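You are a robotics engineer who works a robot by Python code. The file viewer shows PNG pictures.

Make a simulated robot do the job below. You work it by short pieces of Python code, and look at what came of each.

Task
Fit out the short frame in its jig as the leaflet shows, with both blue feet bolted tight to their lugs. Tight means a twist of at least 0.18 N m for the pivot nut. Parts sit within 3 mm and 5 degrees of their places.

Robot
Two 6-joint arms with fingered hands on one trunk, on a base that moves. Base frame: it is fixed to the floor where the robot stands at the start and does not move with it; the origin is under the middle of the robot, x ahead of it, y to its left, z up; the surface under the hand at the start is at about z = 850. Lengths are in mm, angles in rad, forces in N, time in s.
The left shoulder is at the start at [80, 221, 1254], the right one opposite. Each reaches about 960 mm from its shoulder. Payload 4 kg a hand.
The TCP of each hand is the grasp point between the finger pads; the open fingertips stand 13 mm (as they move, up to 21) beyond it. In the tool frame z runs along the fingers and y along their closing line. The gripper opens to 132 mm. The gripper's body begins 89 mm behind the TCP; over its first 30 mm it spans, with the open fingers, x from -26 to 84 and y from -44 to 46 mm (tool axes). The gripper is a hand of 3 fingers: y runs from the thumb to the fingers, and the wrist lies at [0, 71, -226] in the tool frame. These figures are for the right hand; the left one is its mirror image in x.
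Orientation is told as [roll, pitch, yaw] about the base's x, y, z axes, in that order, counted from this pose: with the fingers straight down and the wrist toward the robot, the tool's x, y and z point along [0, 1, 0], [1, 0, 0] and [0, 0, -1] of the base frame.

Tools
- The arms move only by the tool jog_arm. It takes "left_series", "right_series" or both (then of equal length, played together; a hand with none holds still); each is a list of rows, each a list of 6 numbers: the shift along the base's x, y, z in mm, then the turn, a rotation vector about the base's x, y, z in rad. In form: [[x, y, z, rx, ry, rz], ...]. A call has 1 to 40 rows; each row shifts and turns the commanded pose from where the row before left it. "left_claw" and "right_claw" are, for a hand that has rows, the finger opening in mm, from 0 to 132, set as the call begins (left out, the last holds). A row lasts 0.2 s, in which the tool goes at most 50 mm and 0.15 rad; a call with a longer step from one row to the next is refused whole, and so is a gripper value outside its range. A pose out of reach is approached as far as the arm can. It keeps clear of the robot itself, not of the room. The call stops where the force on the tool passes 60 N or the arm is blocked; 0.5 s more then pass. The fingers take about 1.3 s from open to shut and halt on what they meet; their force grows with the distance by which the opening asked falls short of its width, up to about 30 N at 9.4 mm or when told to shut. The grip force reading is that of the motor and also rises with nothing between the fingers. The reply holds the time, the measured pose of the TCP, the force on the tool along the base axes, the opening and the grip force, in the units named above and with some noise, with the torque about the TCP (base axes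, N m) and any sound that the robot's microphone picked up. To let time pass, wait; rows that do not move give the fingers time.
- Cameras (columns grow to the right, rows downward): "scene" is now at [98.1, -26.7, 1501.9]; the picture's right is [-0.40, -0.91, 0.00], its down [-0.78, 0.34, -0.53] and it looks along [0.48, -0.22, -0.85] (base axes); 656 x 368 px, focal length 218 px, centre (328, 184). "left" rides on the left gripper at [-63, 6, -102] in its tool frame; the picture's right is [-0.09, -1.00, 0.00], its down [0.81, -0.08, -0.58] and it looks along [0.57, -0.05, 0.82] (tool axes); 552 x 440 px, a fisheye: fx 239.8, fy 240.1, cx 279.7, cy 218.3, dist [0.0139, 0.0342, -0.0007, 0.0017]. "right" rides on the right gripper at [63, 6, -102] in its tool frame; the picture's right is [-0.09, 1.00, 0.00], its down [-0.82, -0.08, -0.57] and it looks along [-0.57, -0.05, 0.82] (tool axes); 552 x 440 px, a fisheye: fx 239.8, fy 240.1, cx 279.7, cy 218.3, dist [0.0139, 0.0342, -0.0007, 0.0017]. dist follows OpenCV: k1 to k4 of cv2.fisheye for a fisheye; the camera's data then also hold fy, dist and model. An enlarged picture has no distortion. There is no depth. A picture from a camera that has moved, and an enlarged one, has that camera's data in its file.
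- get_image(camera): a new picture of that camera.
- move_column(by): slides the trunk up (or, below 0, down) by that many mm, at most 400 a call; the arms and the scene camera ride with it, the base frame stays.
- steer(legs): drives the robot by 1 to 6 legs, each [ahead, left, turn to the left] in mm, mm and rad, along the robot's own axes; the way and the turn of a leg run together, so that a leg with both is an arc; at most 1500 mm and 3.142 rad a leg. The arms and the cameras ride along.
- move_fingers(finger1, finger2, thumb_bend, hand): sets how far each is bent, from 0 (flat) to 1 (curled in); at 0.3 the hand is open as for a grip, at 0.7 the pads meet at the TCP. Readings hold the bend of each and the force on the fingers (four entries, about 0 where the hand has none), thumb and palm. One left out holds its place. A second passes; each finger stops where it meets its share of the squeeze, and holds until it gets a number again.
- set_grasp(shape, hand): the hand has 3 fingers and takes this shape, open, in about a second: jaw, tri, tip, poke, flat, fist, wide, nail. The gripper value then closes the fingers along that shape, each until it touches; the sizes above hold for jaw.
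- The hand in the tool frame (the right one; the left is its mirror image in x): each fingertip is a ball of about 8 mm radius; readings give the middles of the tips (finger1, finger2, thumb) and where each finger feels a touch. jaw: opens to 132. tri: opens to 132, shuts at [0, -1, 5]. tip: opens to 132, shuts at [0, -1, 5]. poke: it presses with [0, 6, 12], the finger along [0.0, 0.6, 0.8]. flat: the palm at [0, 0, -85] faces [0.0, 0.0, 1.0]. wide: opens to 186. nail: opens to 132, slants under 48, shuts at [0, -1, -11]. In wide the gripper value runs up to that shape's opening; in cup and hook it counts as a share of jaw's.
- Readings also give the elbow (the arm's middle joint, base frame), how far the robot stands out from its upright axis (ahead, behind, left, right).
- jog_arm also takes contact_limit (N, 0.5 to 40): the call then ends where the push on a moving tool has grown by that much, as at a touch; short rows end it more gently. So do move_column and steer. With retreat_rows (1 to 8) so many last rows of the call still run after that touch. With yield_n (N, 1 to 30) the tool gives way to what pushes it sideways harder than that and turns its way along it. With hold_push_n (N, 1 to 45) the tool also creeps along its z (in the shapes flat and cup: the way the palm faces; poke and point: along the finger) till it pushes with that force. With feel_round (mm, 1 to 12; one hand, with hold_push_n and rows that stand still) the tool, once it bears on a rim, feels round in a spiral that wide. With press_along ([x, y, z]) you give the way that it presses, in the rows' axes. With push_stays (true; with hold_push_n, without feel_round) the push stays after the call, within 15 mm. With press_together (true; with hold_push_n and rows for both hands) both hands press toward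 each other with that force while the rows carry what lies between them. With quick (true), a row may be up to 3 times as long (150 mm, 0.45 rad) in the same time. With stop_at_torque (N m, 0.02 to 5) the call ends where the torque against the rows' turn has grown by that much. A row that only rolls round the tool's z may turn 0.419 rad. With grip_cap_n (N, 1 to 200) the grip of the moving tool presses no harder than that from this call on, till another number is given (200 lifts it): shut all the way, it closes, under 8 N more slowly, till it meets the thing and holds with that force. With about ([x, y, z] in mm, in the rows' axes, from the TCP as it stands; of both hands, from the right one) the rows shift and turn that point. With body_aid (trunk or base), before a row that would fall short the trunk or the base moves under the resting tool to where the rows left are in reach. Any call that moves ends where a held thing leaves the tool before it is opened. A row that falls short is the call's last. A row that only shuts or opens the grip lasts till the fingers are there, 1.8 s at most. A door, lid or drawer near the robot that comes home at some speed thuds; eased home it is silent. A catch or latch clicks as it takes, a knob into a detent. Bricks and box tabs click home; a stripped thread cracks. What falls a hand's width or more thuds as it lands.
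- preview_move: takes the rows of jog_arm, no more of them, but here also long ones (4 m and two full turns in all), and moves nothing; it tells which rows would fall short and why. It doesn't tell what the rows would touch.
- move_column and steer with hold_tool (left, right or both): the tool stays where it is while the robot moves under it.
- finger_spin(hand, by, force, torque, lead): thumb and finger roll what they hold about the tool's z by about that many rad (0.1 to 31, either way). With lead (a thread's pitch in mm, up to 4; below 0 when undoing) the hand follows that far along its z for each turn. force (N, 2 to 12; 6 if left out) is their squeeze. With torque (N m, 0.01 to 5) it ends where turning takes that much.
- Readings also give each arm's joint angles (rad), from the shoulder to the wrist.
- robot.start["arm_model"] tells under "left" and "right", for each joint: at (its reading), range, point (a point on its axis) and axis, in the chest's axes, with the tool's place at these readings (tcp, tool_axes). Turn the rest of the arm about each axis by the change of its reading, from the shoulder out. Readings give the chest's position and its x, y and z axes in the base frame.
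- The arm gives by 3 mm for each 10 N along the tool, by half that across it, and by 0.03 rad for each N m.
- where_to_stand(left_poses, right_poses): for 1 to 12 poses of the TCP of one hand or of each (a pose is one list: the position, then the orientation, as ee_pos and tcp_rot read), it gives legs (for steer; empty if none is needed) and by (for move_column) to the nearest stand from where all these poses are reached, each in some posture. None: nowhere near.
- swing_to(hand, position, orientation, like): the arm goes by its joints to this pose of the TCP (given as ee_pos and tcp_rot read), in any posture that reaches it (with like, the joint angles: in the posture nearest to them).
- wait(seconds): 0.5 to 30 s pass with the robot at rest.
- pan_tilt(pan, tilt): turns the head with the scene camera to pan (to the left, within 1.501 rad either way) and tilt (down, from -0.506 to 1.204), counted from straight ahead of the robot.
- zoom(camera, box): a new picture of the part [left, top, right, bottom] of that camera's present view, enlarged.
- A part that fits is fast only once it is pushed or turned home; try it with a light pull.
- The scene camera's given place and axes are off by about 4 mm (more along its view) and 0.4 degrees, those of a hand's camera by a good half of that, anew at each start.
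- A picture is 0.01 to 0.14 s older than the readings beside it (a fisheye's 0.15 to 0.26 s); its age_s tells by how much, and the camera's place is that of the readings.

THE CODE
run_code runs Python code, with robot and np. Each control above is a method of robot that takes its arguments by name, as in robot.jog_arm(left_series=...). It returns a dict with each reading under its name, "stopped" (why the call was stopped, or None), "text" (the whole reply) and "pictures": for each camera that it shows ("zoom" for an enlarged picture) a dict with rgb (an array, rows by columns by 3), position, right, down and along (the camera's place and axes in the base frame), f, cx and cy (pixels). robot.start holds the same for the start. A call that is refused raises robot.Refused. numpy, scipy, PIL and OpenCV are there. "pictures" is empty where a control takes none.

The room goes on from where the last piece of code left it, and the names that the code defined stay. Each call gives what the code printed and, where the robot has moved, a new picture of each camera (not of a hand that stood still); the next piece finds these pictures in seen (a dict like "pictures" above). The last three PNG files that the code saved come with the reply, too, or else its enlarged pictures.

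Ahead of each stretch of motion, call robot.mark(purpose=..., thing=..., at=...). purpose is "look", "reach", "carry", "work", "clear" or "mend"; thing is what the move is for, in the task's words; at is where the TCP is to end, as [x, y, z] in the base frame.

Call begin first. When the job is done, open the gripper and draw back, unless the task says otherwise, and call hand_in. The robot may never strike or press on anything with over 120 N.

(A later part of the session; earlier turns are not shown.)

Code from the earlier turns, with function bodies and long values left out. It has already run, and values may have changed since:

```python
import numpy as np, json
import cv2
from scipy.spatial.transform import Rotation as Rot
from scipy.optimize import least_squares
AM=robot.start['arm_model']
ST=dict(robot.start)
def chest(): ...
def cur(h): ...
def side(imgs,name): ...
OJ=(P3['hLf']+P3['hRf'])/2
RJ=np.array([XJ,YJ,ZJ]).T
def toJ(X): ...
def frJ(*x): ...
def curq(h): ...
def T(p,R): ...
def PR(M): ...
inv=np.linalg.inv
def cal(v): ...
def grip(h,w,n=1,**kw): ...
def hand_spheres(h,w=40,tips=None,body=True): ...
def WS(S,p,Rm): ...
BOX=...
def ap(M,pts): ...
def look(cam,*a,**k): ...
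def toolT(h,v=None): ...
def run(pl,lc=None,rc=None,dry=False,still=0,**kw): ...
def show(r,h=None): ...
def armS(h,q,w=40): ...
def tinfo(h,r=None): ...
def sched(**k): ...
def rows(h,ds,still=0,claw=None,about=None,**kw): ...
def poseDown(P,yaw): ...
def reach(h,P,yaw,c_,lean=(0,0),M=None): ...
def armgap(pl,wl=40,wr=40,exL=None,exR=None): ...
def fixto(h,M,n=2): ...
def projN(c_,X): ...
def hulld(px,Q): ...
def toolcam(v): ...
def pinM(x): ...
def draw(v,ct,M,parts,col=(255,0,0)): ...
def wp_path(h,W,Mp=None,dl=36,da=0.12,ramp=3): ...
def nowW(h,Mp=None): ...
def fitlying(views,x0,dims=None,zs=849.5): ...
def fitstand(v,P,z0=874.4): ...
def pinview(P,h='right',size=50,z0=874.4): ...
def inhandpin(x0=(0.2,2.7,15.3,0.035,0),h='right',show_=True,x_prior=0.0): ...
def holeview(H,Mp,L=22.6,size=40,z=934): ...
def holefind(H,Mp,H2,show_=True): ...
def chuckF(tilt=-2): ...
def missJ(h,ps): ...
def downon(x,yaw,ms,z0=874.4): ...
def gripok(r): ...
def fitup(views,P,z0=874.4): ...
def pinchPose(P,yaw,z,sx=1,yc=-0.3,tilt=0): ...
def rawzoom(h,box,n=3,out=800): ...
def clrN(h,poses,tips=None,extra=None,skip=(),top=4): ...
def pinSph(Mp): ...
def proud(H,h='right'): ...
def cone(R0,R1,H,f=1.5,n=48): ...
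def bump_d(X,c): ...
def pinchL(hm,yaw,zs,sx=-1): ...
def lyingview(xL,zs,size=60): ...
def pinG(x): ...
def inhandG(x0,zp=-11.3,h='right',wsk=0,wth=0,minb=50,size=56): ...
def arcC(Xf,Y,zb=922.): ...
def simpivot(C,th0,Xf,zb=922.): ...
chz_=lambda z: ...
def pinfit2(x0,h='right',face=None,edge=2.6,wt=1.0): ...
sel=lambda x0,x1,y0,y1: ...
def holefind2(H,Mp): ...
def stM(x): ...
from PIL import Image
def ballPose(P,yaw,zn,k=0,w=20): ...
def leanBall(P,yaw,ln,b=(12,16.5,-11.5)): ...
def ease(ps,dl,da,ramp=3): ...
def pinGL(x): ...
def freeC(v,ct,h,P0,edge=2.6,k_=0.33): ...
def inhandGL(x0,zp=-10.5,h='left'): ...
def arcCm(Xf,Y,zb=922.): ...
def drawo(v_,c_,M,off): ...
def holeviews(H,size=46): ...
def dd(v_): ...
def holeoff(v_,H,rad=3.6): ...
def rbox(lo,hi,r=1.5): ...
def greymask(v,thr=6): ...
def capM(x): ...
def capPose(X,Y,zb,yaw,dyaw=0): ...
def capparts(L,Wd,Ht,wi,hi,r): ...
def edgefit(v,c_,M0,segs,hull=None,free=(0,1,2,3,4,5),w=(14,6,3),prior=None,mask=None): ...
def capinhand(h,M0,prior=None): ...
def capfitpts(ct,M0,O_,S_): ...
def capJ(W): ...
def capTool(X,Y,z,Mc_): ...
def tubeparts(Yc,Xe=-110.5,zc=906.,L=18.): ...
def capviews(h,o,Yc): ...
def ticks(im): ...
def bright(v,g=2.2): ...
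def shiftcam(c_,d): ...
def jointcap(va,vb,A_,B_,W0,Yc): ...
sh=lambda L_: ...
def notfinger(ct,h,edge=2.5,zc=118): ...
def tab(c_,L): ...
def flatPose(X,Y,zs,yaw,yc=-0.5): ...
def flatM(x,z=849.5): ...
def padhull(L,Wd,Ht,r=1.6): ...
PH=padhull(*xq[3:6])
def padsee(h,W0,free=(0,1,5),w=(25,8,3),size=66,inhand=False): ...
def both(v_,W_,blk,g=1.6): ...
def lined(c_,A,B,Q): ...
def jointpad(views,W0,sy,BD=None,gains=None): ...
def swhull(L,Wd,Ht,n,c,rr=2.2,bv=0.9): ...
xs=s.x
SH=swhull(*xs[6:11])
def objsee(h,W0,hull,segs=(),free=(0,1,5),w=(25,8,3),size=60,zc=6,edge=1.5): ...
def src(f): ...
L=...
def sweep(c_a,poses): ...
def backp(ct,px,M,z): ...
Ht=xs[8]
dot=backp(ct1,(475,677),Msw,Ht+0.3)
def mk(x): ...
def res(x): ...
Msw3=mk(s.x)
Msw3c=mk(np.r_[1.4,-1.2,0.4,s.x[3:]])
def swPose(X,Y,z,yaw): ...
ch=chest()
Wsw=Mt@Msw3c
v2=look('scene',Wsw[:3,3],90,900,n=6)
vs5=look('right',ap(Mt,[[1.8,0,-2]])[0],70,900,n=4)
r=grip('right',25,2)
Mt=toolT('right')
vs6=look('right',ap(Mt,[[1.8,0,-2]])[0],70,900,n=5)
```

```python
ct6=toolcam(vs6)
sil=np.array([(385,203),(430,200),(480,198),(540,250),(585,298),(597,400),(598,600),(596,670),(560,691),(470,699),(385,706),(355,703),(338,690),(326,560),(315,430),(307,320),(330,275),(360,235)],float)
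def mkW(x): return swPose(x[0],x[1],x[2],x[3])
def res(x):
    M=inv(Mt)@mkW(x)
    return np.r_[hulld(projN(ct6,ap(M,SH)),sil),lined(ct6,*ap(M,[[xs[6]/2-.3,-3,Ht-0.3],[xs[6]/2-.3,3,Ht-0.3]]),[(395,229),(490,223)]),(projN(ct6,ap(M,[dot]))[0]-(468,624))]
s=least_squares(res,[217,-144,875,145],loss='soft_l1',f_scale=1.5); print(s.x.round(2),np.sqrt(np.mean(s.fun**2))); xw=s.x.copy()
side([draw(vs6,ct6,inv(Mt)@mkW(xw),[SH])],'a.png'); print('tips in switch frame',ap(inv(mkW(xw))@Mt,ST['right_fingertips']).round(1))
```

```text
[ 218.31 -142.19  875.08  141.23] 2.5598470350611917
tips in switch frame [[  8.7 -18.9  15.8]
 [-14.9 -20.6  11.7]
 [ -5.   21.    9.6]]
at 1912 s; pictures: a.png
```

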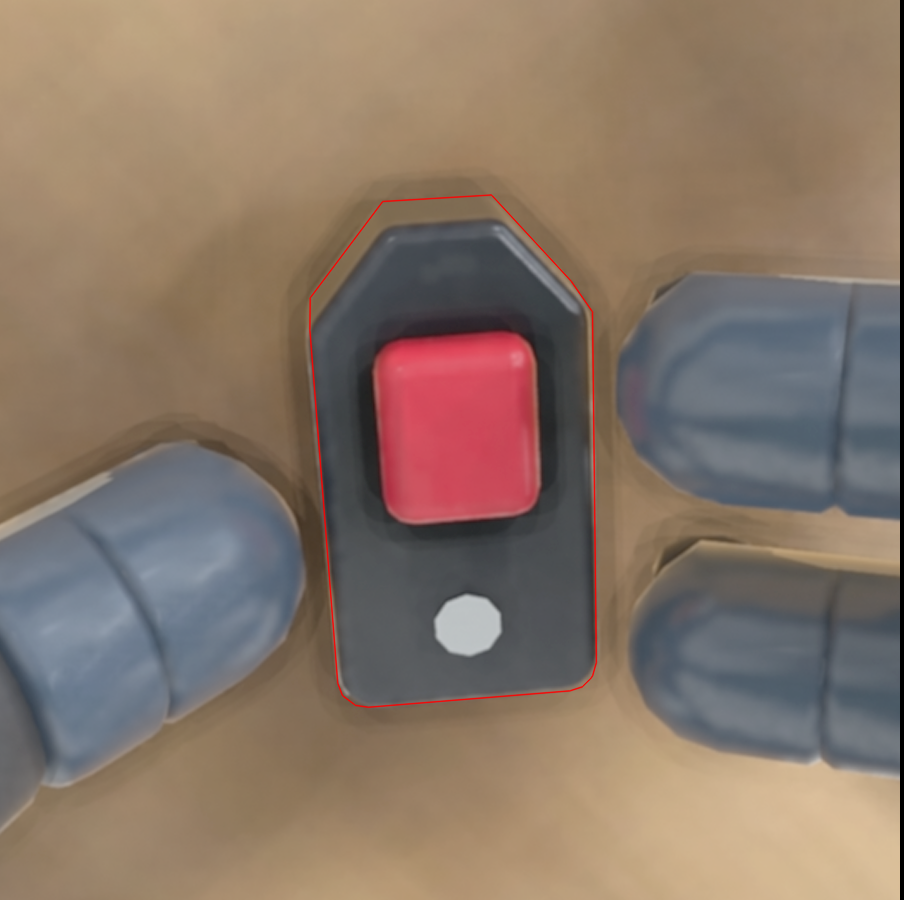

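```python
MswN=T([2.3,-0.4,-6.0],Rot.from_rotvec([np.radians(2.5),0,0]).as_matrix()@np.diag([1,-1,-1.]))
Mg=mkW(xw)@inv(MswN); print(reach('right',None,141,ch,M=Mg)); clrN('right',[PR(Mg)],None,top=4)
e,rv=fixto('right',Mg,3)
robot.mark(purpose="mend", thing="switch", at=Mg[:3,3].round(1).tolist())
r=rows('right',[np.r_[e,rv]*k for k in(0.12,0.22,0.26,0.24,0.16)],still=3); tinfo('right',r)
Mt=toolT('right'); vs7=look('right',ap(Mt,[[1.8,0,-4]])[0],70,900,n=5); Mt=toolT('right',vs7); side([ticks(bright(vs7,1.3)),draw(vs7,toolcam(vs7),inv(Mt)@mkW(xw),[SH])],'a.png')
print('tips in switch frame',ap(inv(mkW(xw))@Mt,ST['right_fingertips']).round(1)); fixto('right',Mg,3)
```

```text
(0.54, [-0.41, 0.48, 0.0, 1.05, -0.39, -0.98, -2.46])
 clear right [('board', (6.4, 0, 57)), ('key', (13.5, 0, 19)), ('table', (17.4, 0, 57)), ('padR', (17.5, 0, 49))]
  to go [ 1.1  0.3 -7.2] [ 125. -178.  -63.]
t=1913.4 stop=None
 right J[217.7, -141.4, 867.3] F(J)[0.2, -0.8, 0.7] T(J)[0.03, 0.0, -0.02] w 25.0 gf 0.0 q [-0.41, 0.47, 1.06, -0.39, -0.99, -2.46]
  >> stops so far: 1
  tipsJ [[196.1, -138.3, 878.9], [211.0, -119.5, 879.7], [235.4, -154.6, 877.8]] TCP [ 218.1 -141.2  867.4]
   [] tips [[11.5, 19.5, -10.6], [-12.5, 19.7, -11.4], [-0.4, -21.4, -11.4]] F [0.0, 0.1, 0.0, 0.1, 0.1, 0.0]
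tips in switch frame [[ 10.9 -19.8   3.9]
 [-13.1 -20.    4.6]
 [ -1.1  21.1   2.7]]
  to go [1.3 1.3 1.7] [-1. -4. -1.]
at 1913 s; pictures: scene, right, a.png
```

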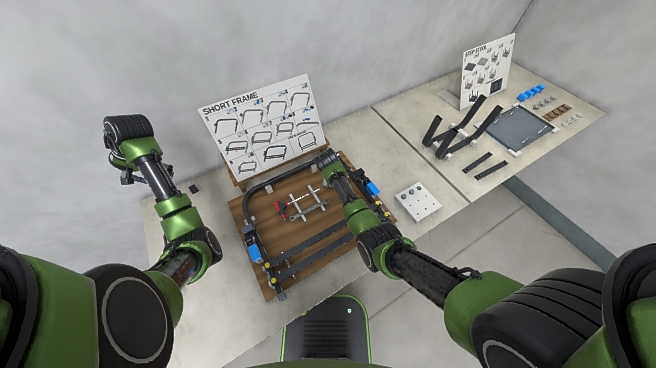

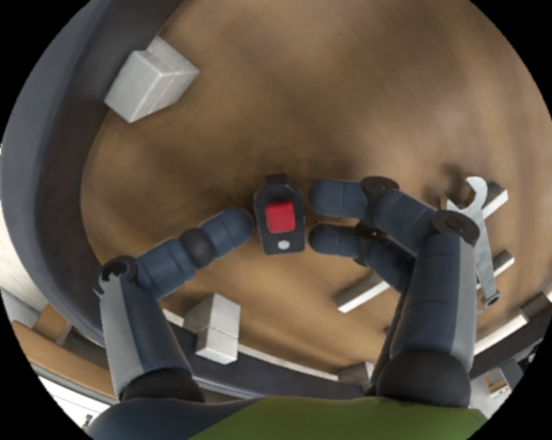

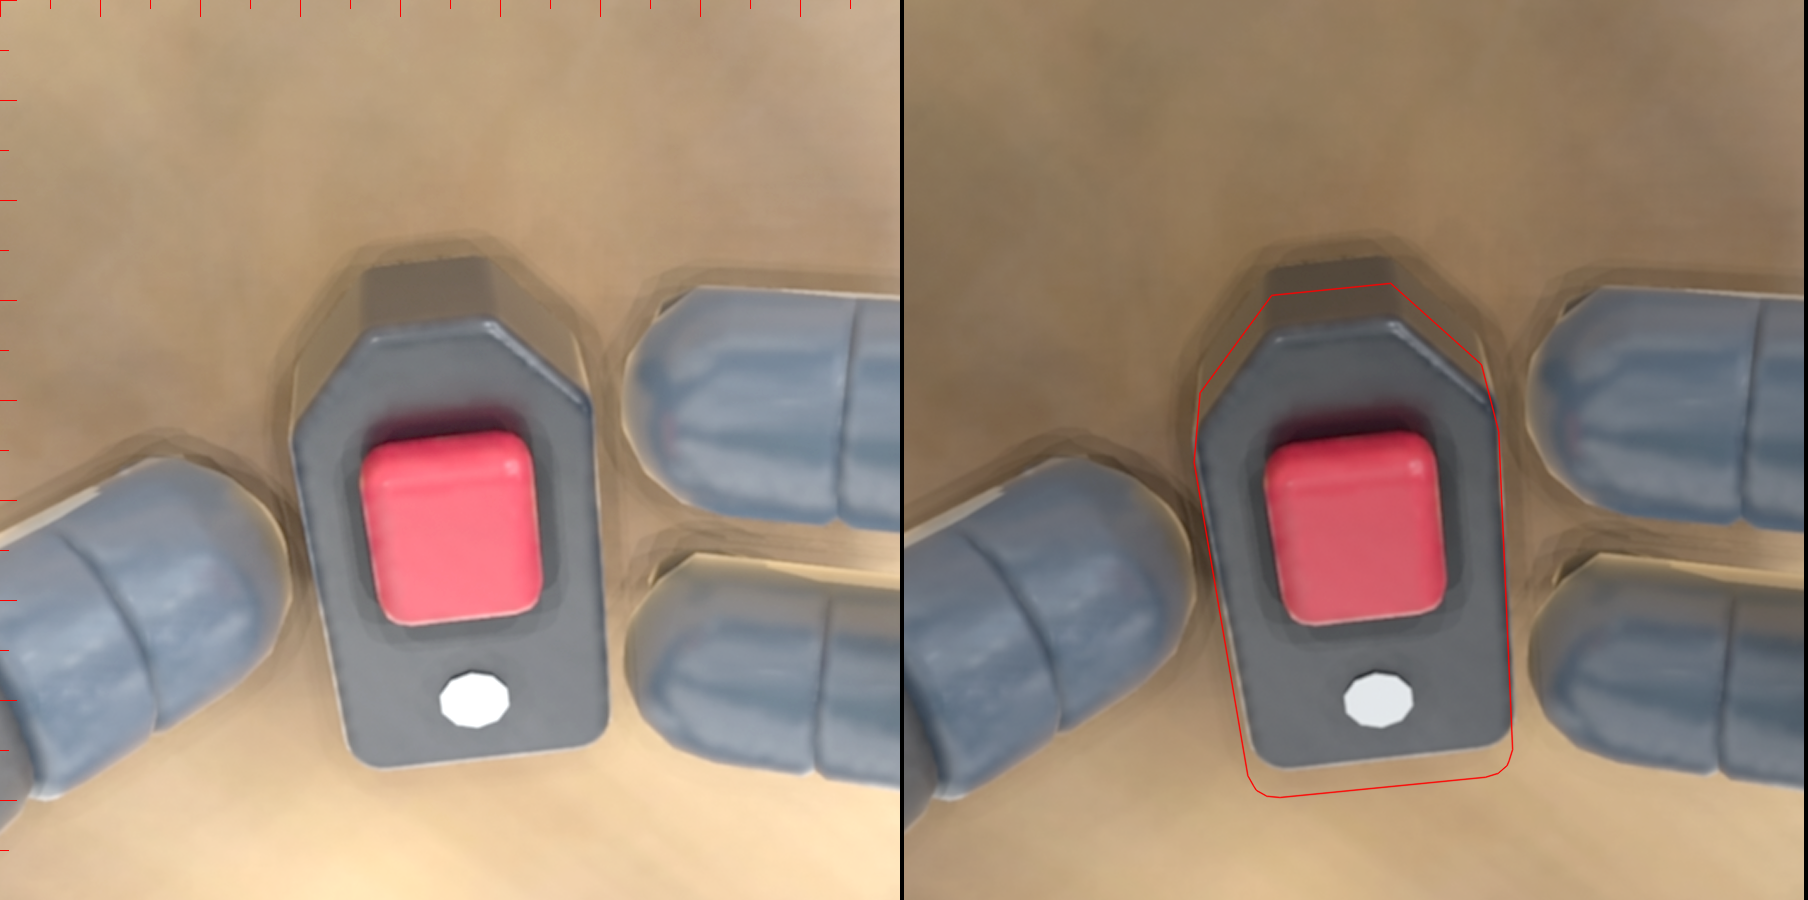

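```python
ct7=toolcam(vs7)
def swfit(v,sil,nose,dotpx,M0,prior=(50,50,50,.02,.02,1)):
    ct=toolcam(v)
    def mk_(x): return T(M0[:3,3]+x[:3],Rot.from_rotvec(x[3:6]).as_matrix()@M0[:3,:3])
    def res(x):
        M=mk_(x)
        return np.r_[hulld(projN(ct,ap(M,SH)),np.array(sil,float)),lined(ct,*ap(M,[[xs[6]/2-.3,-3,Ht-0.3],[xs[6]/2-.3,3,Ht-0.3]]),nose),(projN(ct,ap(M,[dot]))[0]-dotpx),x/np.array(prior)]
    s=least_squares(res,np.zeros(6),loss='soft_l1',f_scale=1.5,x_scale=[1,1,1,.03,.03,.03]); M=mk_(s.x)
    print(' in tool',M[:3,3].round(2),np.degrees(Rot.from_matrix(M[:3,:3]@np.diag([1,-1,-1])).as_rotvec()).round(1),'rms',np.sqrt(np.mean(s.fun**2)).round(2)); return M,draw(v,ct,M,[SH])
sil7=[(370,268),(420,262),(480,257),(530,295),(572,333),(592,410),(600,560),(609,715),(570,750),(470,760),(385,769),(362,763),(348,740),(325,620),(303,500),(292,430),(298,370),(330,318)]
M7,o=swfit(vs7,sil7,[(378,335),(485,322)],(474,699),inv(Mt)@mkW(xw),prior=(50,50,50,.005,.005,1)); side([o],'a.png')
print('tips in switch frame',ap(inv(M7),ST['right_fingertips']).round(1),toJ((Mt@M7)[:3,3]))
```

```text
in tool [ 1.66 -0.28 -5.57] [ 2.5 -0.6 -0.5] rms 1.14
tips in switch frame [[  9.6 -19.6   6. ]
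 [-14.4 -19.6   6.5]
 [ -1.9  21.4   4.9]] [ 217.46 -142.82  872.96]
at 1913 s; pictures: a.png
```

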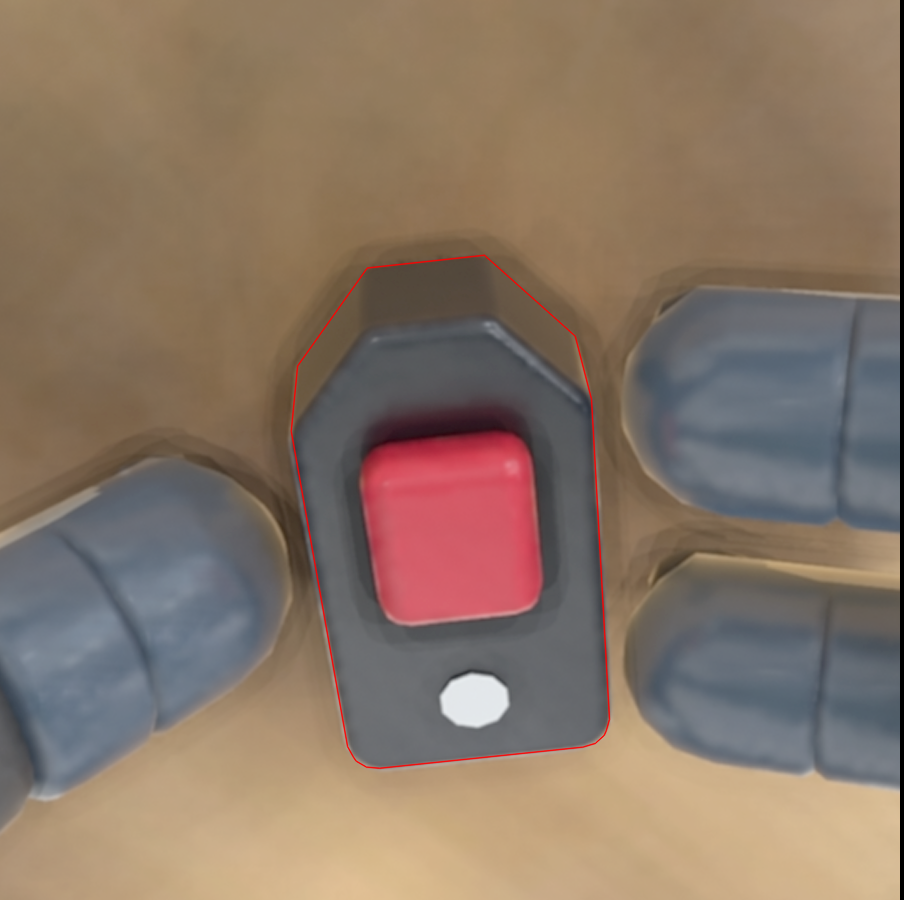

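```python
r=grip('right',0,1,grip_cap_n=5); r=grip('right',0,2,grip_cap_n=13); tinfo('right',r)
Mt=toolT('right'); vs8=look('right',ap(Mt,[[1.8,0,-4]])[0],70,900,n=5); Mt=toolT('right',vs8); side([ticks(bright(vs8,1.3)),draw(vs8,toolcam(vs8),M7,[SH])],'a.png')
print(ap(inv(M7),ST['right_touch']).round(1))
```

```text
t=1914.4 stop=None
 right J[217.9, -141.5, 867.4] F(J)[0.1, -0.4, 0.4] T(J)[-0.0, 0.02, -0.01] w 17.1 gf 4.7 q [-0.41, 0.47, 1.06, -0.39, -0.99, -2.46]
  >> stops so far: 1
  tips [[12.6, 18.8, -10.5], [-11.9, 17.9, -11.0], [0.2, -16.3, -12.6]] forces [1.4, 2.2, 0.0, 0.0, 3.6, 0.0]
t=1915.1 stop=None
 right J[217.9, -141.5, 867.4] F(J)[0.2, -0.1, -0.3] T(J)[-0.01, -0.02, 0.01] w 16.4 gf 13.2 q [-0.41, 0.47, 1.06, -0.39, -0.99, -2.46]
  >> stops so far: 1
  tips [[12.3, 16.9, -11.5], [-11.6, 16.3, -10.3], [0.1, -16.1, -13.0]] forces [5.5, 6.0, 0.1, 0.0, 11.5, 0.0]
  tipsJ [[197.9, -140.7, 879.8], [213.3, -122.4, 878.6], [231.3, -151.8, 879.7]] TCP [ 218.3 -141.3  867.5]
   ['right_touch: [[12.0, 11.2, -11.2], [-10.7, 10.0, -11.8], [0.1, -8.7, -12.1]]'] tips [[12.3, 16.9, -11.5], [-11.6, 16.3, -10.3], [0.1, -16.1, -13.0]] F [5.5, 6.0, 0.1, 0.0, 11.5, 0.0]
[[ 10.2 -11.3   6.2]
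 [-12.5  -9.9   6.5]
 [ -1.6   8.7   6.1]]
at 1915 s; pictures: scene, right, a.png
```

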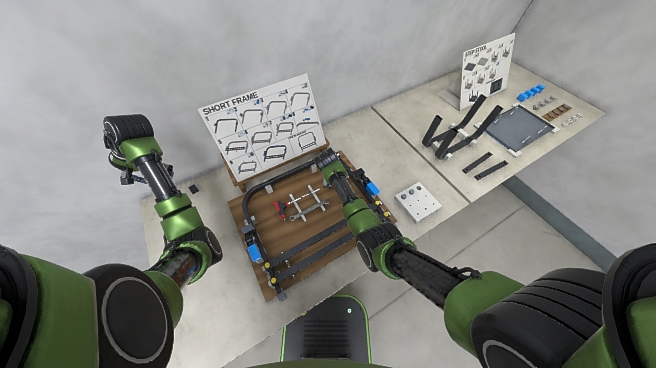

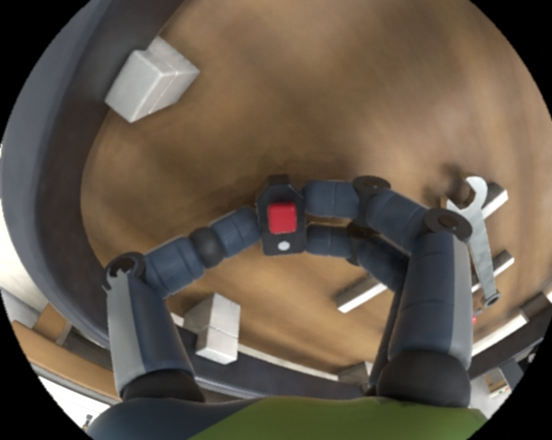

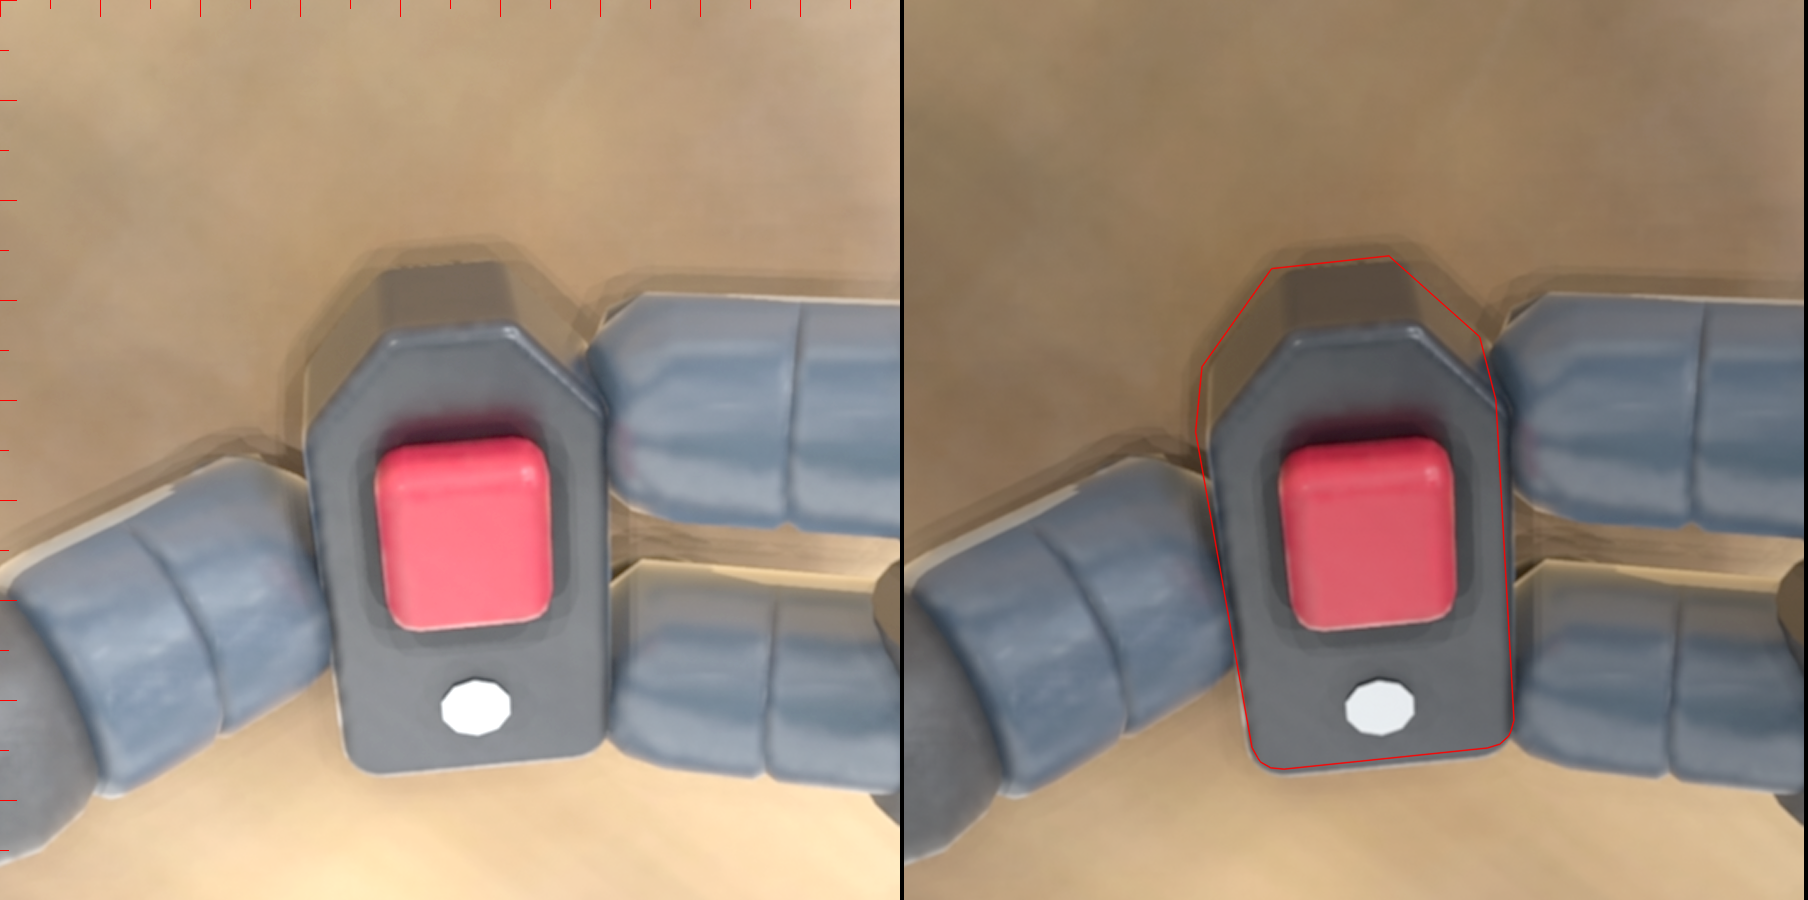

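```python
Msw=T([1.4,0.4,-6.0],Rot.from_rotvec(np.radians([2.5,0,1.5])).as_matrix()@np.diag([1,-1,-1.]))
ch=chest(); zc=ch[0][2]; print(zc)
def sweepq(h,q,dzs,w=37):
    A=armS(h,np.array(q),w); best={}
    for dz in dzs:
        X=(A[:,:3]+[0,0,dz]-OJ)@RJ
        for n,(lo,hi) in BOX.items():
            d=np.linalg.norm(np.maximum(0,np.maximum(np.array(lo)-X,X-np.array(hi))),axis=1)-A[:,3]
            if n not in best or d.min()<best[n][0]: best[n]=(round(float(d.min())),int(d.argmin()))
    print('  ',h,sorted(best.items(),key=lambda kv:kv[1][0])[:5])
for zt in(1330,1340,1350): print(zt,tab((ch[0]+[0,0,zt-zc],ch[1]),L[:3]))
for zt in(1400,1420): print(zt,tab((ch[0]+[0,0,zt-zc],ch[1]),L[1:]))
for P,yw in(([110,20,1010],160),([130,0,1020],160),([130,20,1030],163)):
    M=poseDown([P[0],P[1],P[2]+zc-1410],yw); m,q=reach('right',None,yw,ch,M=M); print(P,yw,m,q); sweepq('right',q,[1330-zc],20)
Mh1=flatPose(499,404,849.5+35+zc-1330,282,yc=-0.8); m,qL=reach('left',None,282,ch,M=Mh1); print(m,qL); sweepq('left',qL,[0,-70,1330-zc])
```

```text
1468.0
1330 [('pad1', 0.32, -1.4), ('blk', 0.04, -2.9), ('blkH', 0.0, -2.9)]
1340 [('pad1', 0.26, -1.3), ('blk', 0.06, -2.8), ('blkH', 0.02, -2.9)]
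1350 [('pad1', 0.17, -1.3), ('blk', 0.07, -2.8), ('blkH', 0.03, -2.9)]
1400 [('blk', 0.17, -2.8), ('blkH', 0.12, -2.8), ('grip', 0.25, -2.2), ('tC', 0.56, -2.5), ('sw', 0.1, -2.9), ('tL', -0.04, -1.8)]
1420 [('blk', 0.16, -2.8), ('blkH', 0.16, -2.8), ('grip', 0.24, -2.2), ('tC', 0.58, -2.4), ('sw', 0.11, -2.9), ('tL', -0.29, -1.8)]
[110, 20, 1010] 160 0.28 [-0.72, 0.25, 0.0, 1.98, -0.34, -1.6, -2.72]
   right [('key', (34, 28)), ('spanner', (35, 28)), ('board', (55, 0)), ('bar1', (55, 8)), ('table', (66, 0))]
[130, 0, 1020] 160 0.24 [-0.67, 0.3, 0.0, 1.94, -0.3, -1.6, -2.77]
   right [('key', (42, 28)), ('spanner', (43, 14)), ('board', (65, 0)), ('table', (70, 53)), ('bar2', (73, 54))]
[130, 20, 1030] 163 0.22 [-0.71, 0.32, 0.0, 1.95, -0.3, -1.62, -2.78]
   right [('key', (54, 28)), ('spanner', (55, 14)), ('table', (71, 53)), ('bar2', (74, 54)), ('board', (77, 0))]
0.25 [0.52, 0.9, 0.0, 0.72, -0.69, -1.76, -1.43]
   left [('wall', (-6, 52)), ('table', (16, 14)), ('leaflet', (34, 52)), ('blockL', (115, 53)), ('lugL', (127, 53))]
at 1915 s; pictures: none, as the robot has not moved
```

```python
print(hand_spheres('left',37)[42:].round(0)); print(AM['left']['point'],AM['left']['axis'])
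sc=robot.get_image(camera='scene')['pictures']['scene']; Image.fromarray(cv2.resize(sc['rgb'],None,fx=3,fy=3,interpolation=cv2.INTER_CUBIC)).save('a.png')
vL=look('left',frJ([560,520,600]),900,900,n=3); side([ticks(bright(vL,1.0))],'b.png')
Mt=toolT('left'); vW=look('scene',ap(Mt,[[0,50,-200]])[0],300,900,n=3); im=ticks(bright(vW,1.2)); cW=cal(vW)
for s_ in WS(hand_spheres('left',37)[48:],Mt[:3,3],Mt[:3,:3]):
    p=projN(cW,[s_[:3]])[0]; cv2.circle(im,(int(p[0]),int(p[1])),int(s_[3]*cW['f']/np.linalg.norm(s_[:3]-cW['position'])),(255,0,0),1)
side([im],'c.png')
```

```text
[[   0.  -22. -108.   27.]
 [   0.  -22. -130.   27.]
 [   0.    0. -108.   27.]
 [   0.    0. -130.   27.]
 [   0.   24. -108.   27.]
 [   0.   24. -130.   27.]
 [ -45.    6. -108.   24.]
 [ -64.    6. -108.   22.]
 [   0.   15. -160.   45.]
 [   0.   45. -195.   45.]
 [   0.   71. -226.   58.]]
[[76.0, 219.4, 104.2], [76.3, 219.5, 0.6], [127.9, 264.2, -88.8], [271.0, 388.4, -274.4], [358.0, 464.0, -262.6], [517.0, 602.4, -164.3], [493.0, 623.8, -226.5]] [[-0.0029, -0.0011, 1.0], [0.6561, -0.7547, 0.0011], [0.0, 0.0, 0.0], [0.6561, -0.7547, 0.0011], [-0.6837, -0.595, -0.4226], [0.7277, -0.5114, -0.4571], [0.343, -0.3059, 0.8881]]
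at 1915 s; pictures: a.png, b.png, c.png
```

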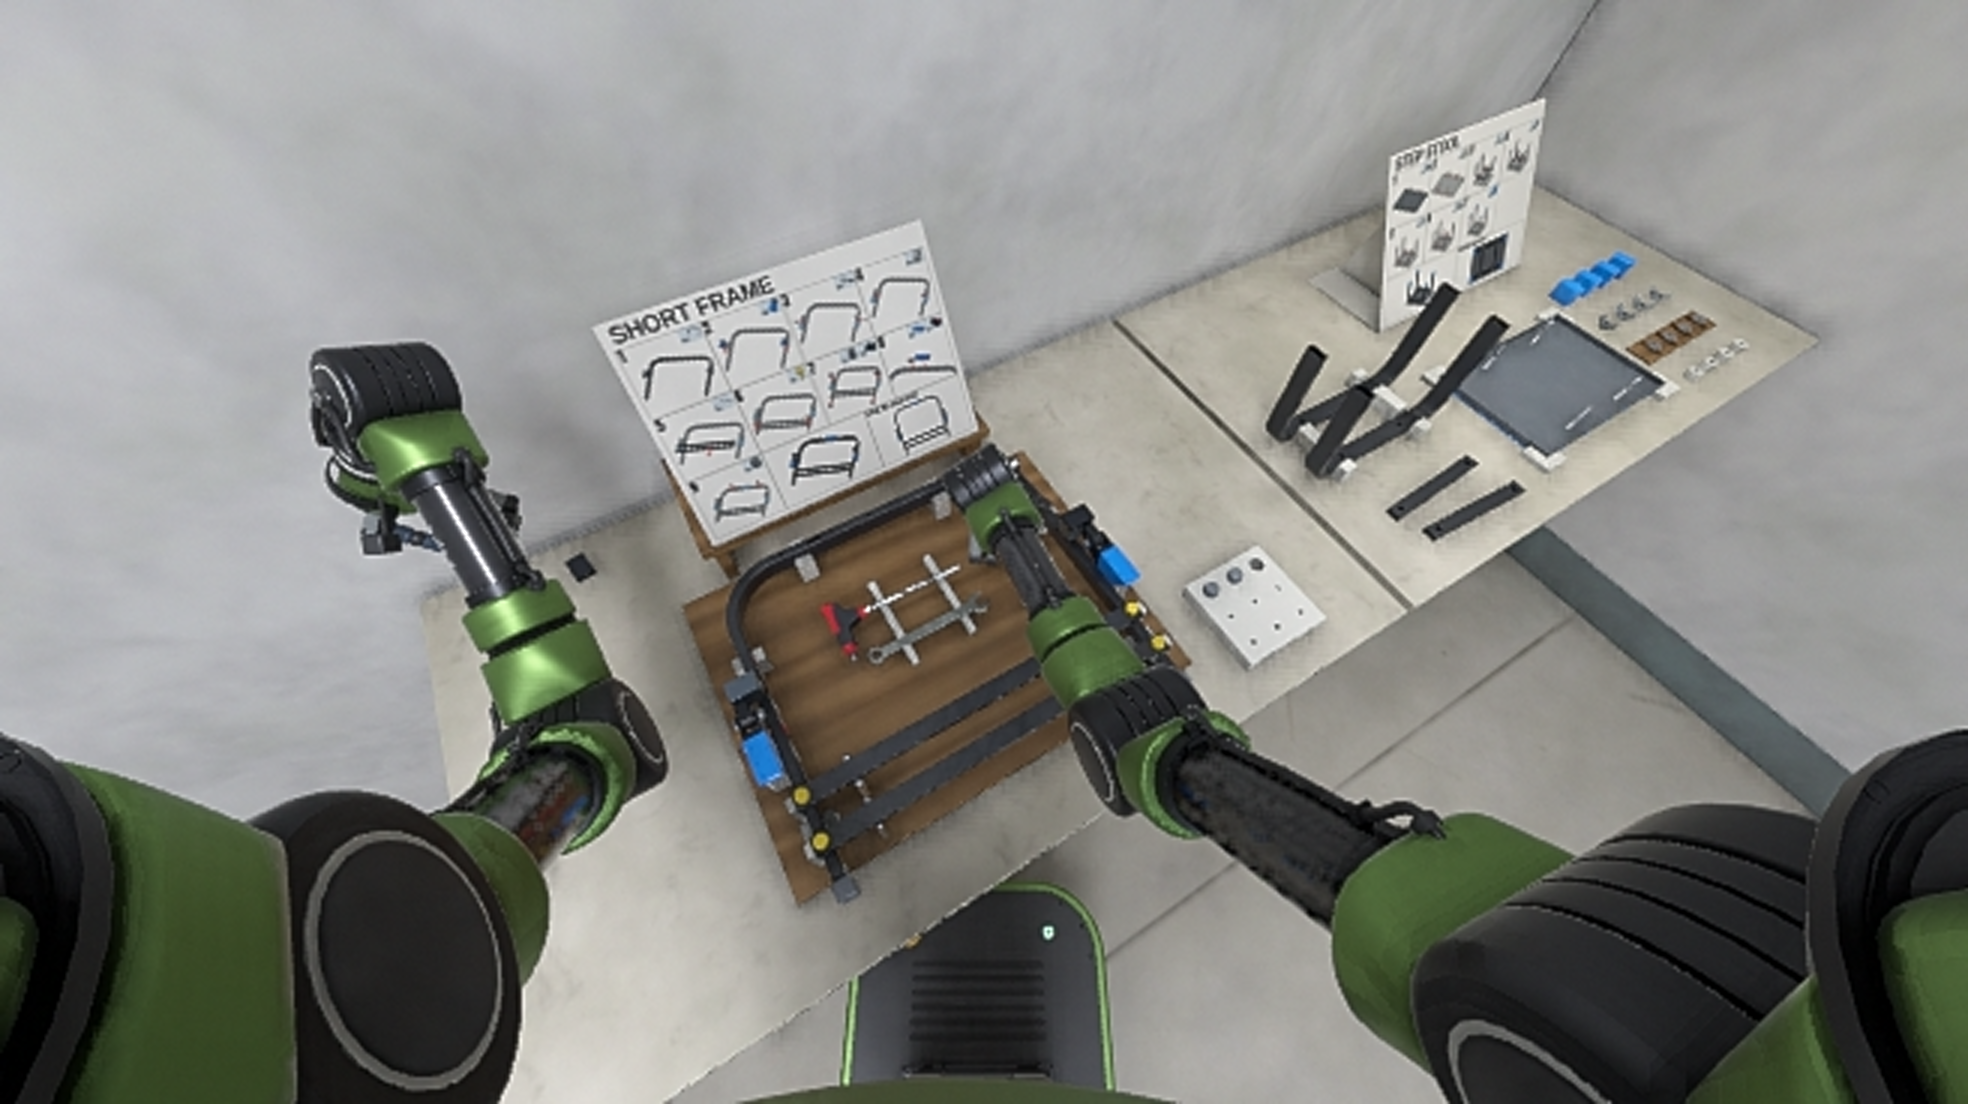

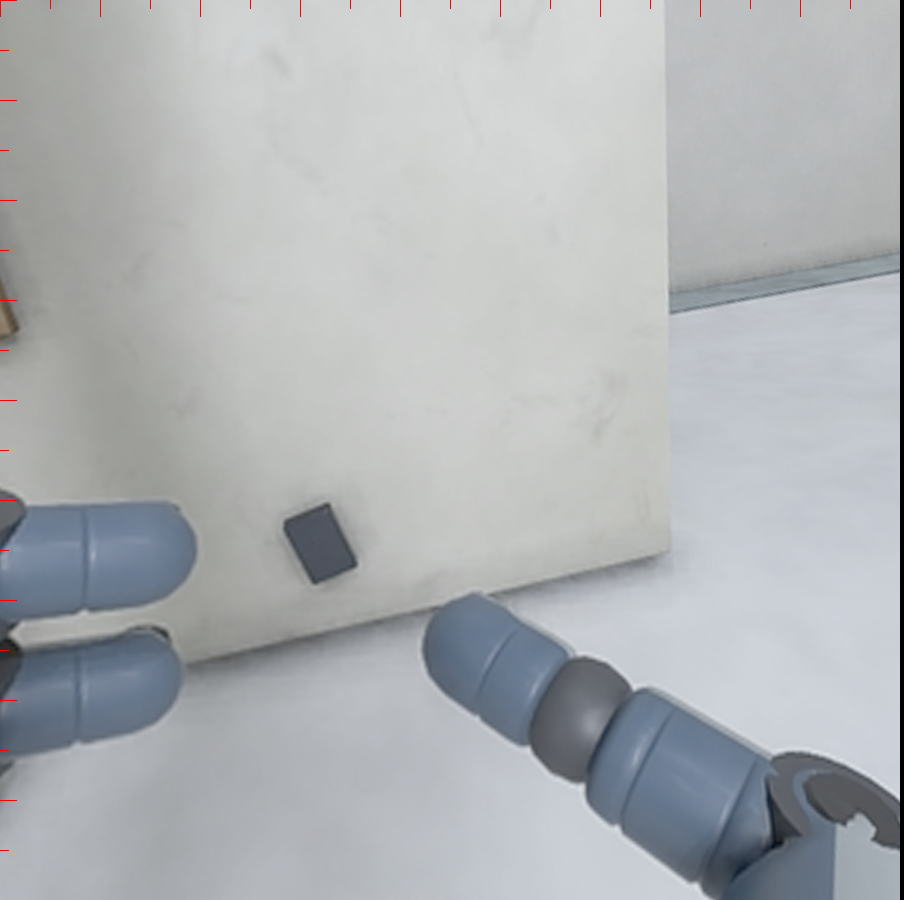

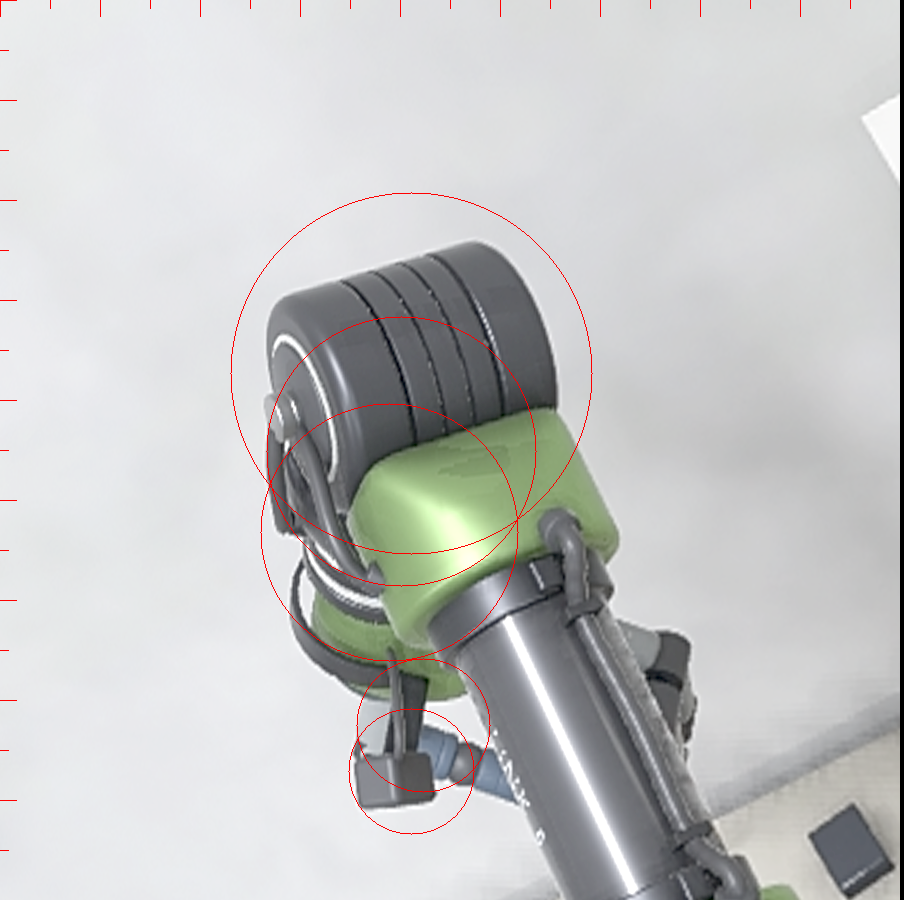

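```python
def onz(v,px,z):
    c_=cal(v); d=c_['along']+c_['right']*(px[0]-c_['cx'])/c_['f']+c_['down']*(px[1]-c_['cy'])/c_['f']; o=c_['position']; return toJ(o+d*(z-o[2])/d[2]).round(1)
print('skirting foot',onz(vL,(670,292),0),onz(vL,(900,253),0),'top@80',onz(vL,(670,314),80),onz(vL,(900,271),80))
print('table edge',onz(vL,(668,551),849.5),onz(vL,(190,662),849.5))
vp=look('left',frJ([499,404,855]),70,900,n=5); side([ticks(bright(vp,1.3)),draw(vp,cal(vp),flatM([499,404,np.radians(12)]),[PH])],'a.png'); print(PH.min(0),PH.max(0))
```

```text
skirting foot [ 561.7 1080.5    0. ] [ 565.6 1594.7    0. ] top@80 [ 586.2 1036.7   80. ] [ 584.2 1521.6   80. ]
table edge [559.3 617.8 849.5] [559.4 310.6 849.5]
[-20.99 -14.48   0.  ] [20.99 14.48 10.85]
at 1915 s; pictures: a.png
```

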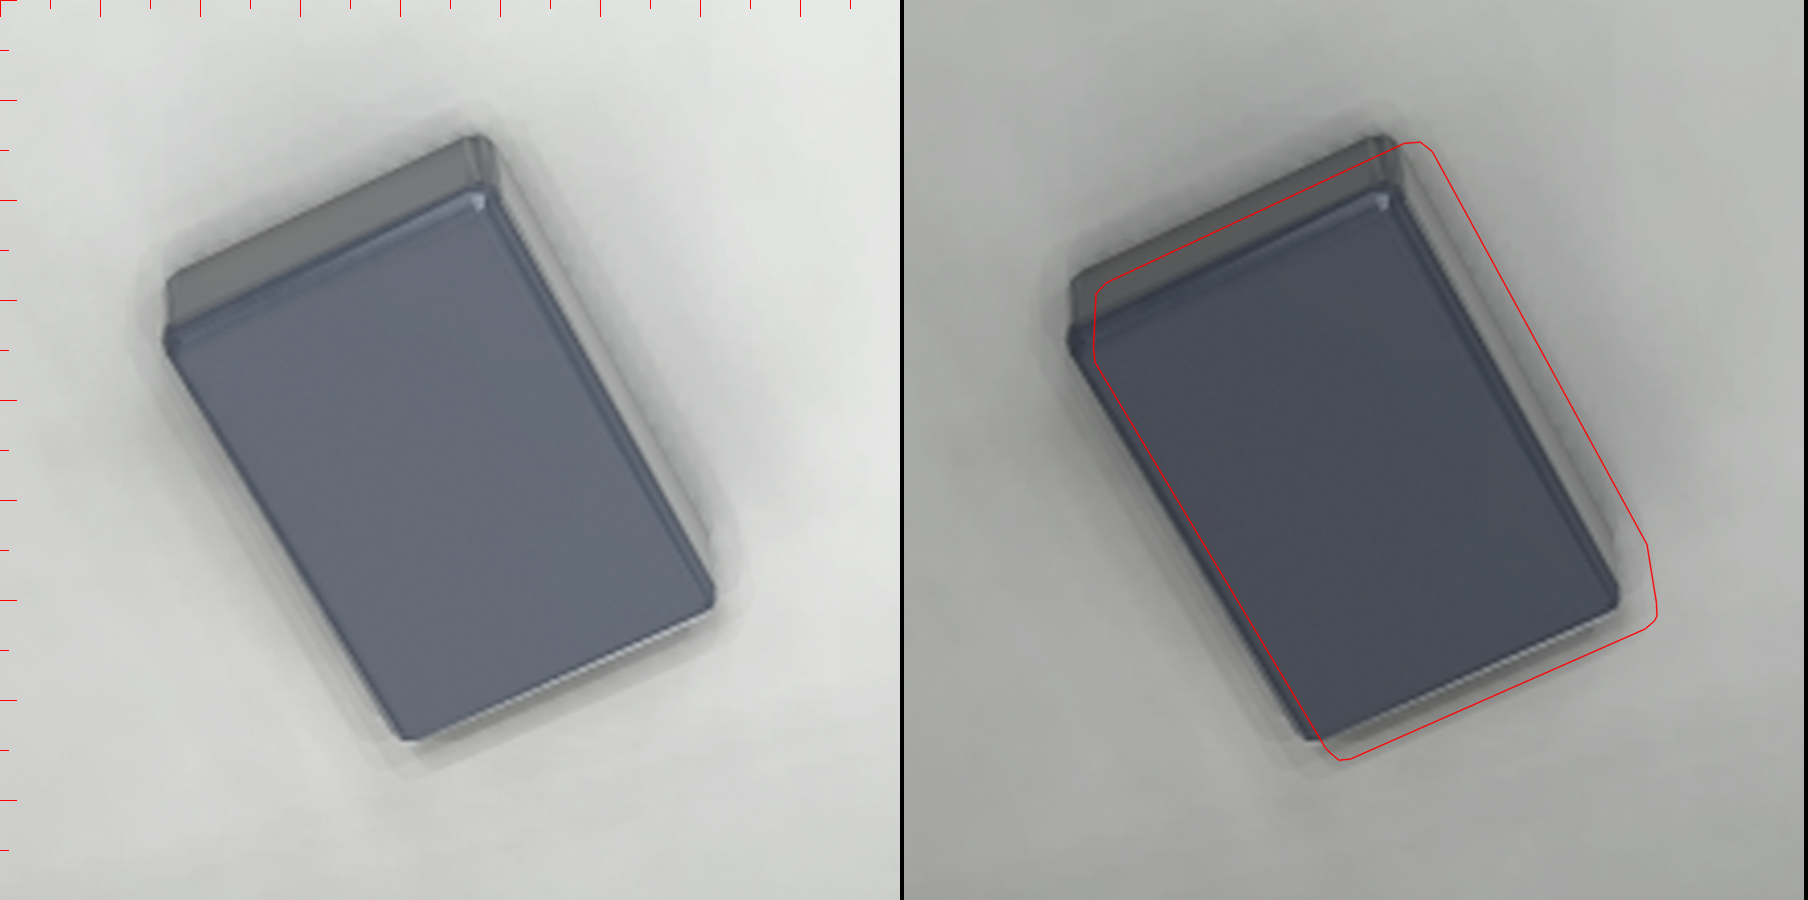

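```python
BOX['wall']=([576,-2000,0],[700,2000,2000])
silp=np.array([(178,273),(320,205),(465,137),(490,140),(600,340),(710,540),(714,598),(560,673),(420,741),(402,738),(290,555),(166,348),(167,290)],float)
def res(x): return hulld(projN(cal(vp),ap(flatM(x),PH)),silp)
s=least_squares(res,[497,402,np.radians(13)],loss='soft_l1',f_scale=1.5); xp1=s.x; print(xp1[:2].round(1),np.degrees(xp1[2]).round(1),np.sqrt(np.mean(s.fun**2)))
yw1=270+np.degrees(xp1[2]); zt=1335
Mh1=flatPose(xp1[0],xp1[1],849.5+34+zc-zt,yw1,yc=-0.8); Ph=toJ(Mh1[:3,3])
psL=wp_path('left',[nowW('left'),[450,412,1060,268],[*Ph,yw1]],dl=16,da=0.07,ramp=3)
Mp=None; W0=nowW('right'); zw=1012+zc-1410
psR=wp_path('right',[W0,[W0[0],W0[1],905,142],[195,-110,990,148],[110,20,zw,160]],dl=28,da=0.1,ramp=3)
pl=sched(left=(psL,2),right=(psR,0)); print(len(psL),len(psR),min(armgap(pl))); clrN('left',psL); clrN('right',psR[1:],skip=('board','table'))
if run(pl,dry=True):
    robot.mark(purpose="reach", thing="black pad", at=flatPose(xp1[0],xp1[1],849.5,yw1)[:3,3].round(1).tolist())
    r=run(pl,still=2); tinfo('right',r); msL=missJ('left',psL)
```

```text
[497.4 402. ] 10.2 6.079707422456116
13 16 177
 clear left [('wall', (7.6, 12, 52)), ('leaflet', (28.1, 12, 52)), ('table', (165.3, 12, 53)), ('board', (220.0, 12, 53))]
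 clear right [('key', (18.1, 0, 19)), ('padR', (18.2, 0, 49)), ('blockR', (24.0, 0, 49)), ('tubeR', (32.6, 0, 38))]
 left: 15 rows, ik err 0.0000, margins [1.31 0.93 0.7  2.13 0.17 0.77], end q [ 0.51  0.89  0.    0.74 -0.69 -1.74 -1.45], elbow zmin 1151
 right: 15 rows, ik err 0.0000, margins [1.14 0.71 0.58 2.47 0.4  0.26], end q [-0.72  0.25  0.    1.98 -0.34 -1.61 -2.73], elbow zmin 1114
every row is in reach
 left: 15 rows, ik err 0.0000, margins [1.31 0.93 0.7  2.13 0.17 0.77], end q [ 0.51  0.89  0.    0.74 -0.69 -1.74 -1.45], elbow zmin 1151
 right: 15 rows, ik err 0.0000, margins [1.14 0.71 0.58 2.47 0.4  0.26], end q [-0.72  0.25  0.    1.98 -0.34 -1.61 -2.73], elbow zmin 1114
t=1919.3 stop=None
 left J[497.3, 403.4, 1014.7] F(J)[0.5, -0.5, 0.1] T(J)[-0.02, -0.0, -0.01] w 37.2 gf 0.0 q [0.51, 0.87, 0.79, -0.7, -1.76, -1.47]
 right J[110.6, 20.1, 1069.8] F(J)[0.8, -0.3, 0.1] T(J)[-0.02, -0.02, -0.01] w 16.3 gf 12.4 q [-0.73, 0.25, 2.0, -0.34, -1.62, -2.73]
  >> stops so far: 1
  left J [ 497.3  403.4 1014.7]  miss(J) [-0.5  2.3 -0.8] rot miss [-0.  3.  1.]
  right J [ 110.6   20.1 1069.8]  miss(J) [ 1.1  0.3 -0.1] rot miss [-1.  2. -3.]
  tipsJ [[92.3, 13.6, 1081.9], [99.4, 36.2, 1080.3], [125.8, 14.1, 1083.0]] TCP [ 110.7   19.7 1070. ]
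   ['right_touch: [[11.7, 11.5, -12.7], [-11.2, 9.8, -12.3], [0.5, -9.7, -11.8]]'] tips [[12.1, 15.2, -11.8], [-11.6, 16.3, -10.3], [0.1, -16.1, -13.0]] F [5.2, 5.5, 0.0, 0.0, 10.9, 0.1]
at 1919 s; pictures: scene, right, left
```

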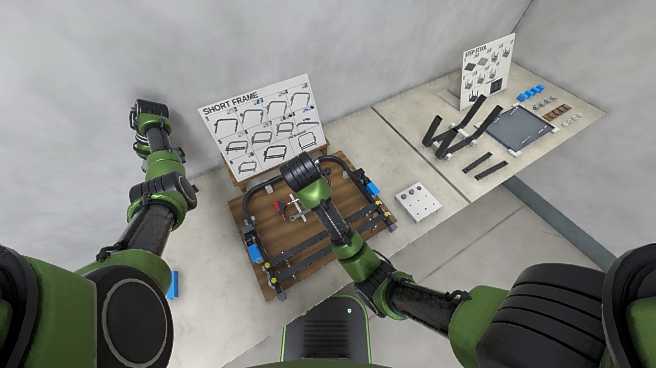

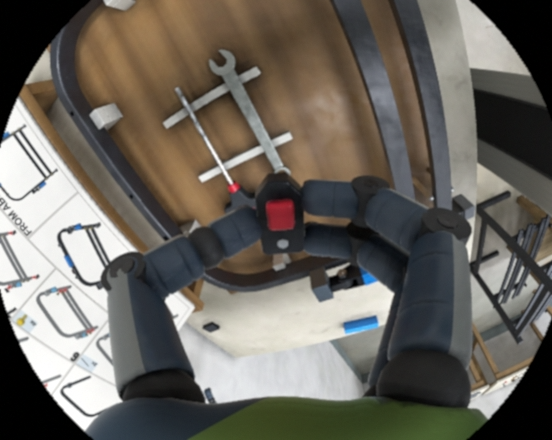

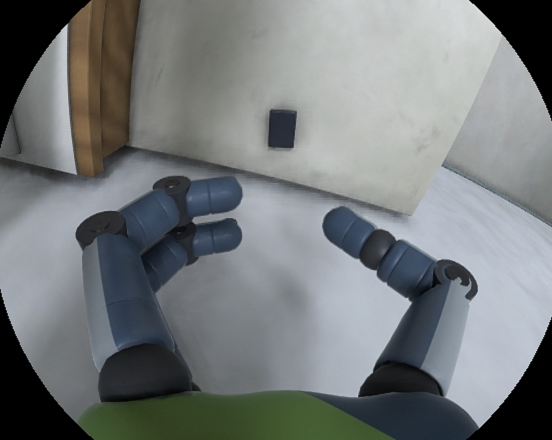

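```python
ch=chest(); dzc=zt-ch[0][2]; print(dzc); sweepq('left',curq('left'),[-70,dzc]); sweepq('right',curq('right'),[dzc],20)
r=show(robot.move_column(by=float(round(dzc)),contact_limit=10)); ch=chest(); print(toJ(ch[0])); tinfo('right',r)
Mq,Wq,v,o=padsee('left',flatM(xp1)); side([ticks(bright(v,1.4)),o],'a.png')
```

```text
-133.0
   left [('wall', (11, 52)), ('table', (22, 0)), ('leaflet', (28, 52)), ('blockL', (109, 53)), ('earL', (119, 53))]
   right [('key', (45, 28)), ('spanner', (45, 28)), ('bar1', (57, 6)), ('board', (66, 14)), ('table', (76, 53))]
t=1928.2 stop=None
 left J[496.9, 401.7, 882.6] F(J)[0.1, 0.0, 0.4] T(J)[0.01, 0.03, 0.0] w 37.2 gf 0.0 q [0.51, 0.87, 0.78, -0.7, -1.76, -1.47]
 right J[108.7, 20.9, 937.8] F(J)[0.0, -0.3, 0.0] T(J)[-0.02, -0.0, 0.01] w 16.0 gf 13.0 q [-0.73, 0.25, 2.0, -0.34, -1.62, -2.72]
  >> stops so far: 1
[-325.18  193.82 1335.3 ]
  tipsJ [[90.9, 14.4, 949.8], [98.0, 37.0, 948.2], [124.4, 15.3, 949.3]] TCP [109.3  20.5 938. ]
   ['right_touch: [[12.0, 9.7, -11.7], [-10.8, 9.6, -10.7], [-0.6, -9.7, -11.2]]'] tips [[12.1, 15.2, -11.8], [-11.6, 16.3, -10.3], [-0.3, -16.0, -11.3]] F [5.1, 5.3, 0.0, 0.1, 10.5, 0.1]
 pad in tool [ 1.04 -0.87 32.88] turn in tool [ 0.   0.1 -1.5] J [497.6 402.6 849.5] err 0.9
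at 1928 s; pictures: scene, right, left, a.png
```

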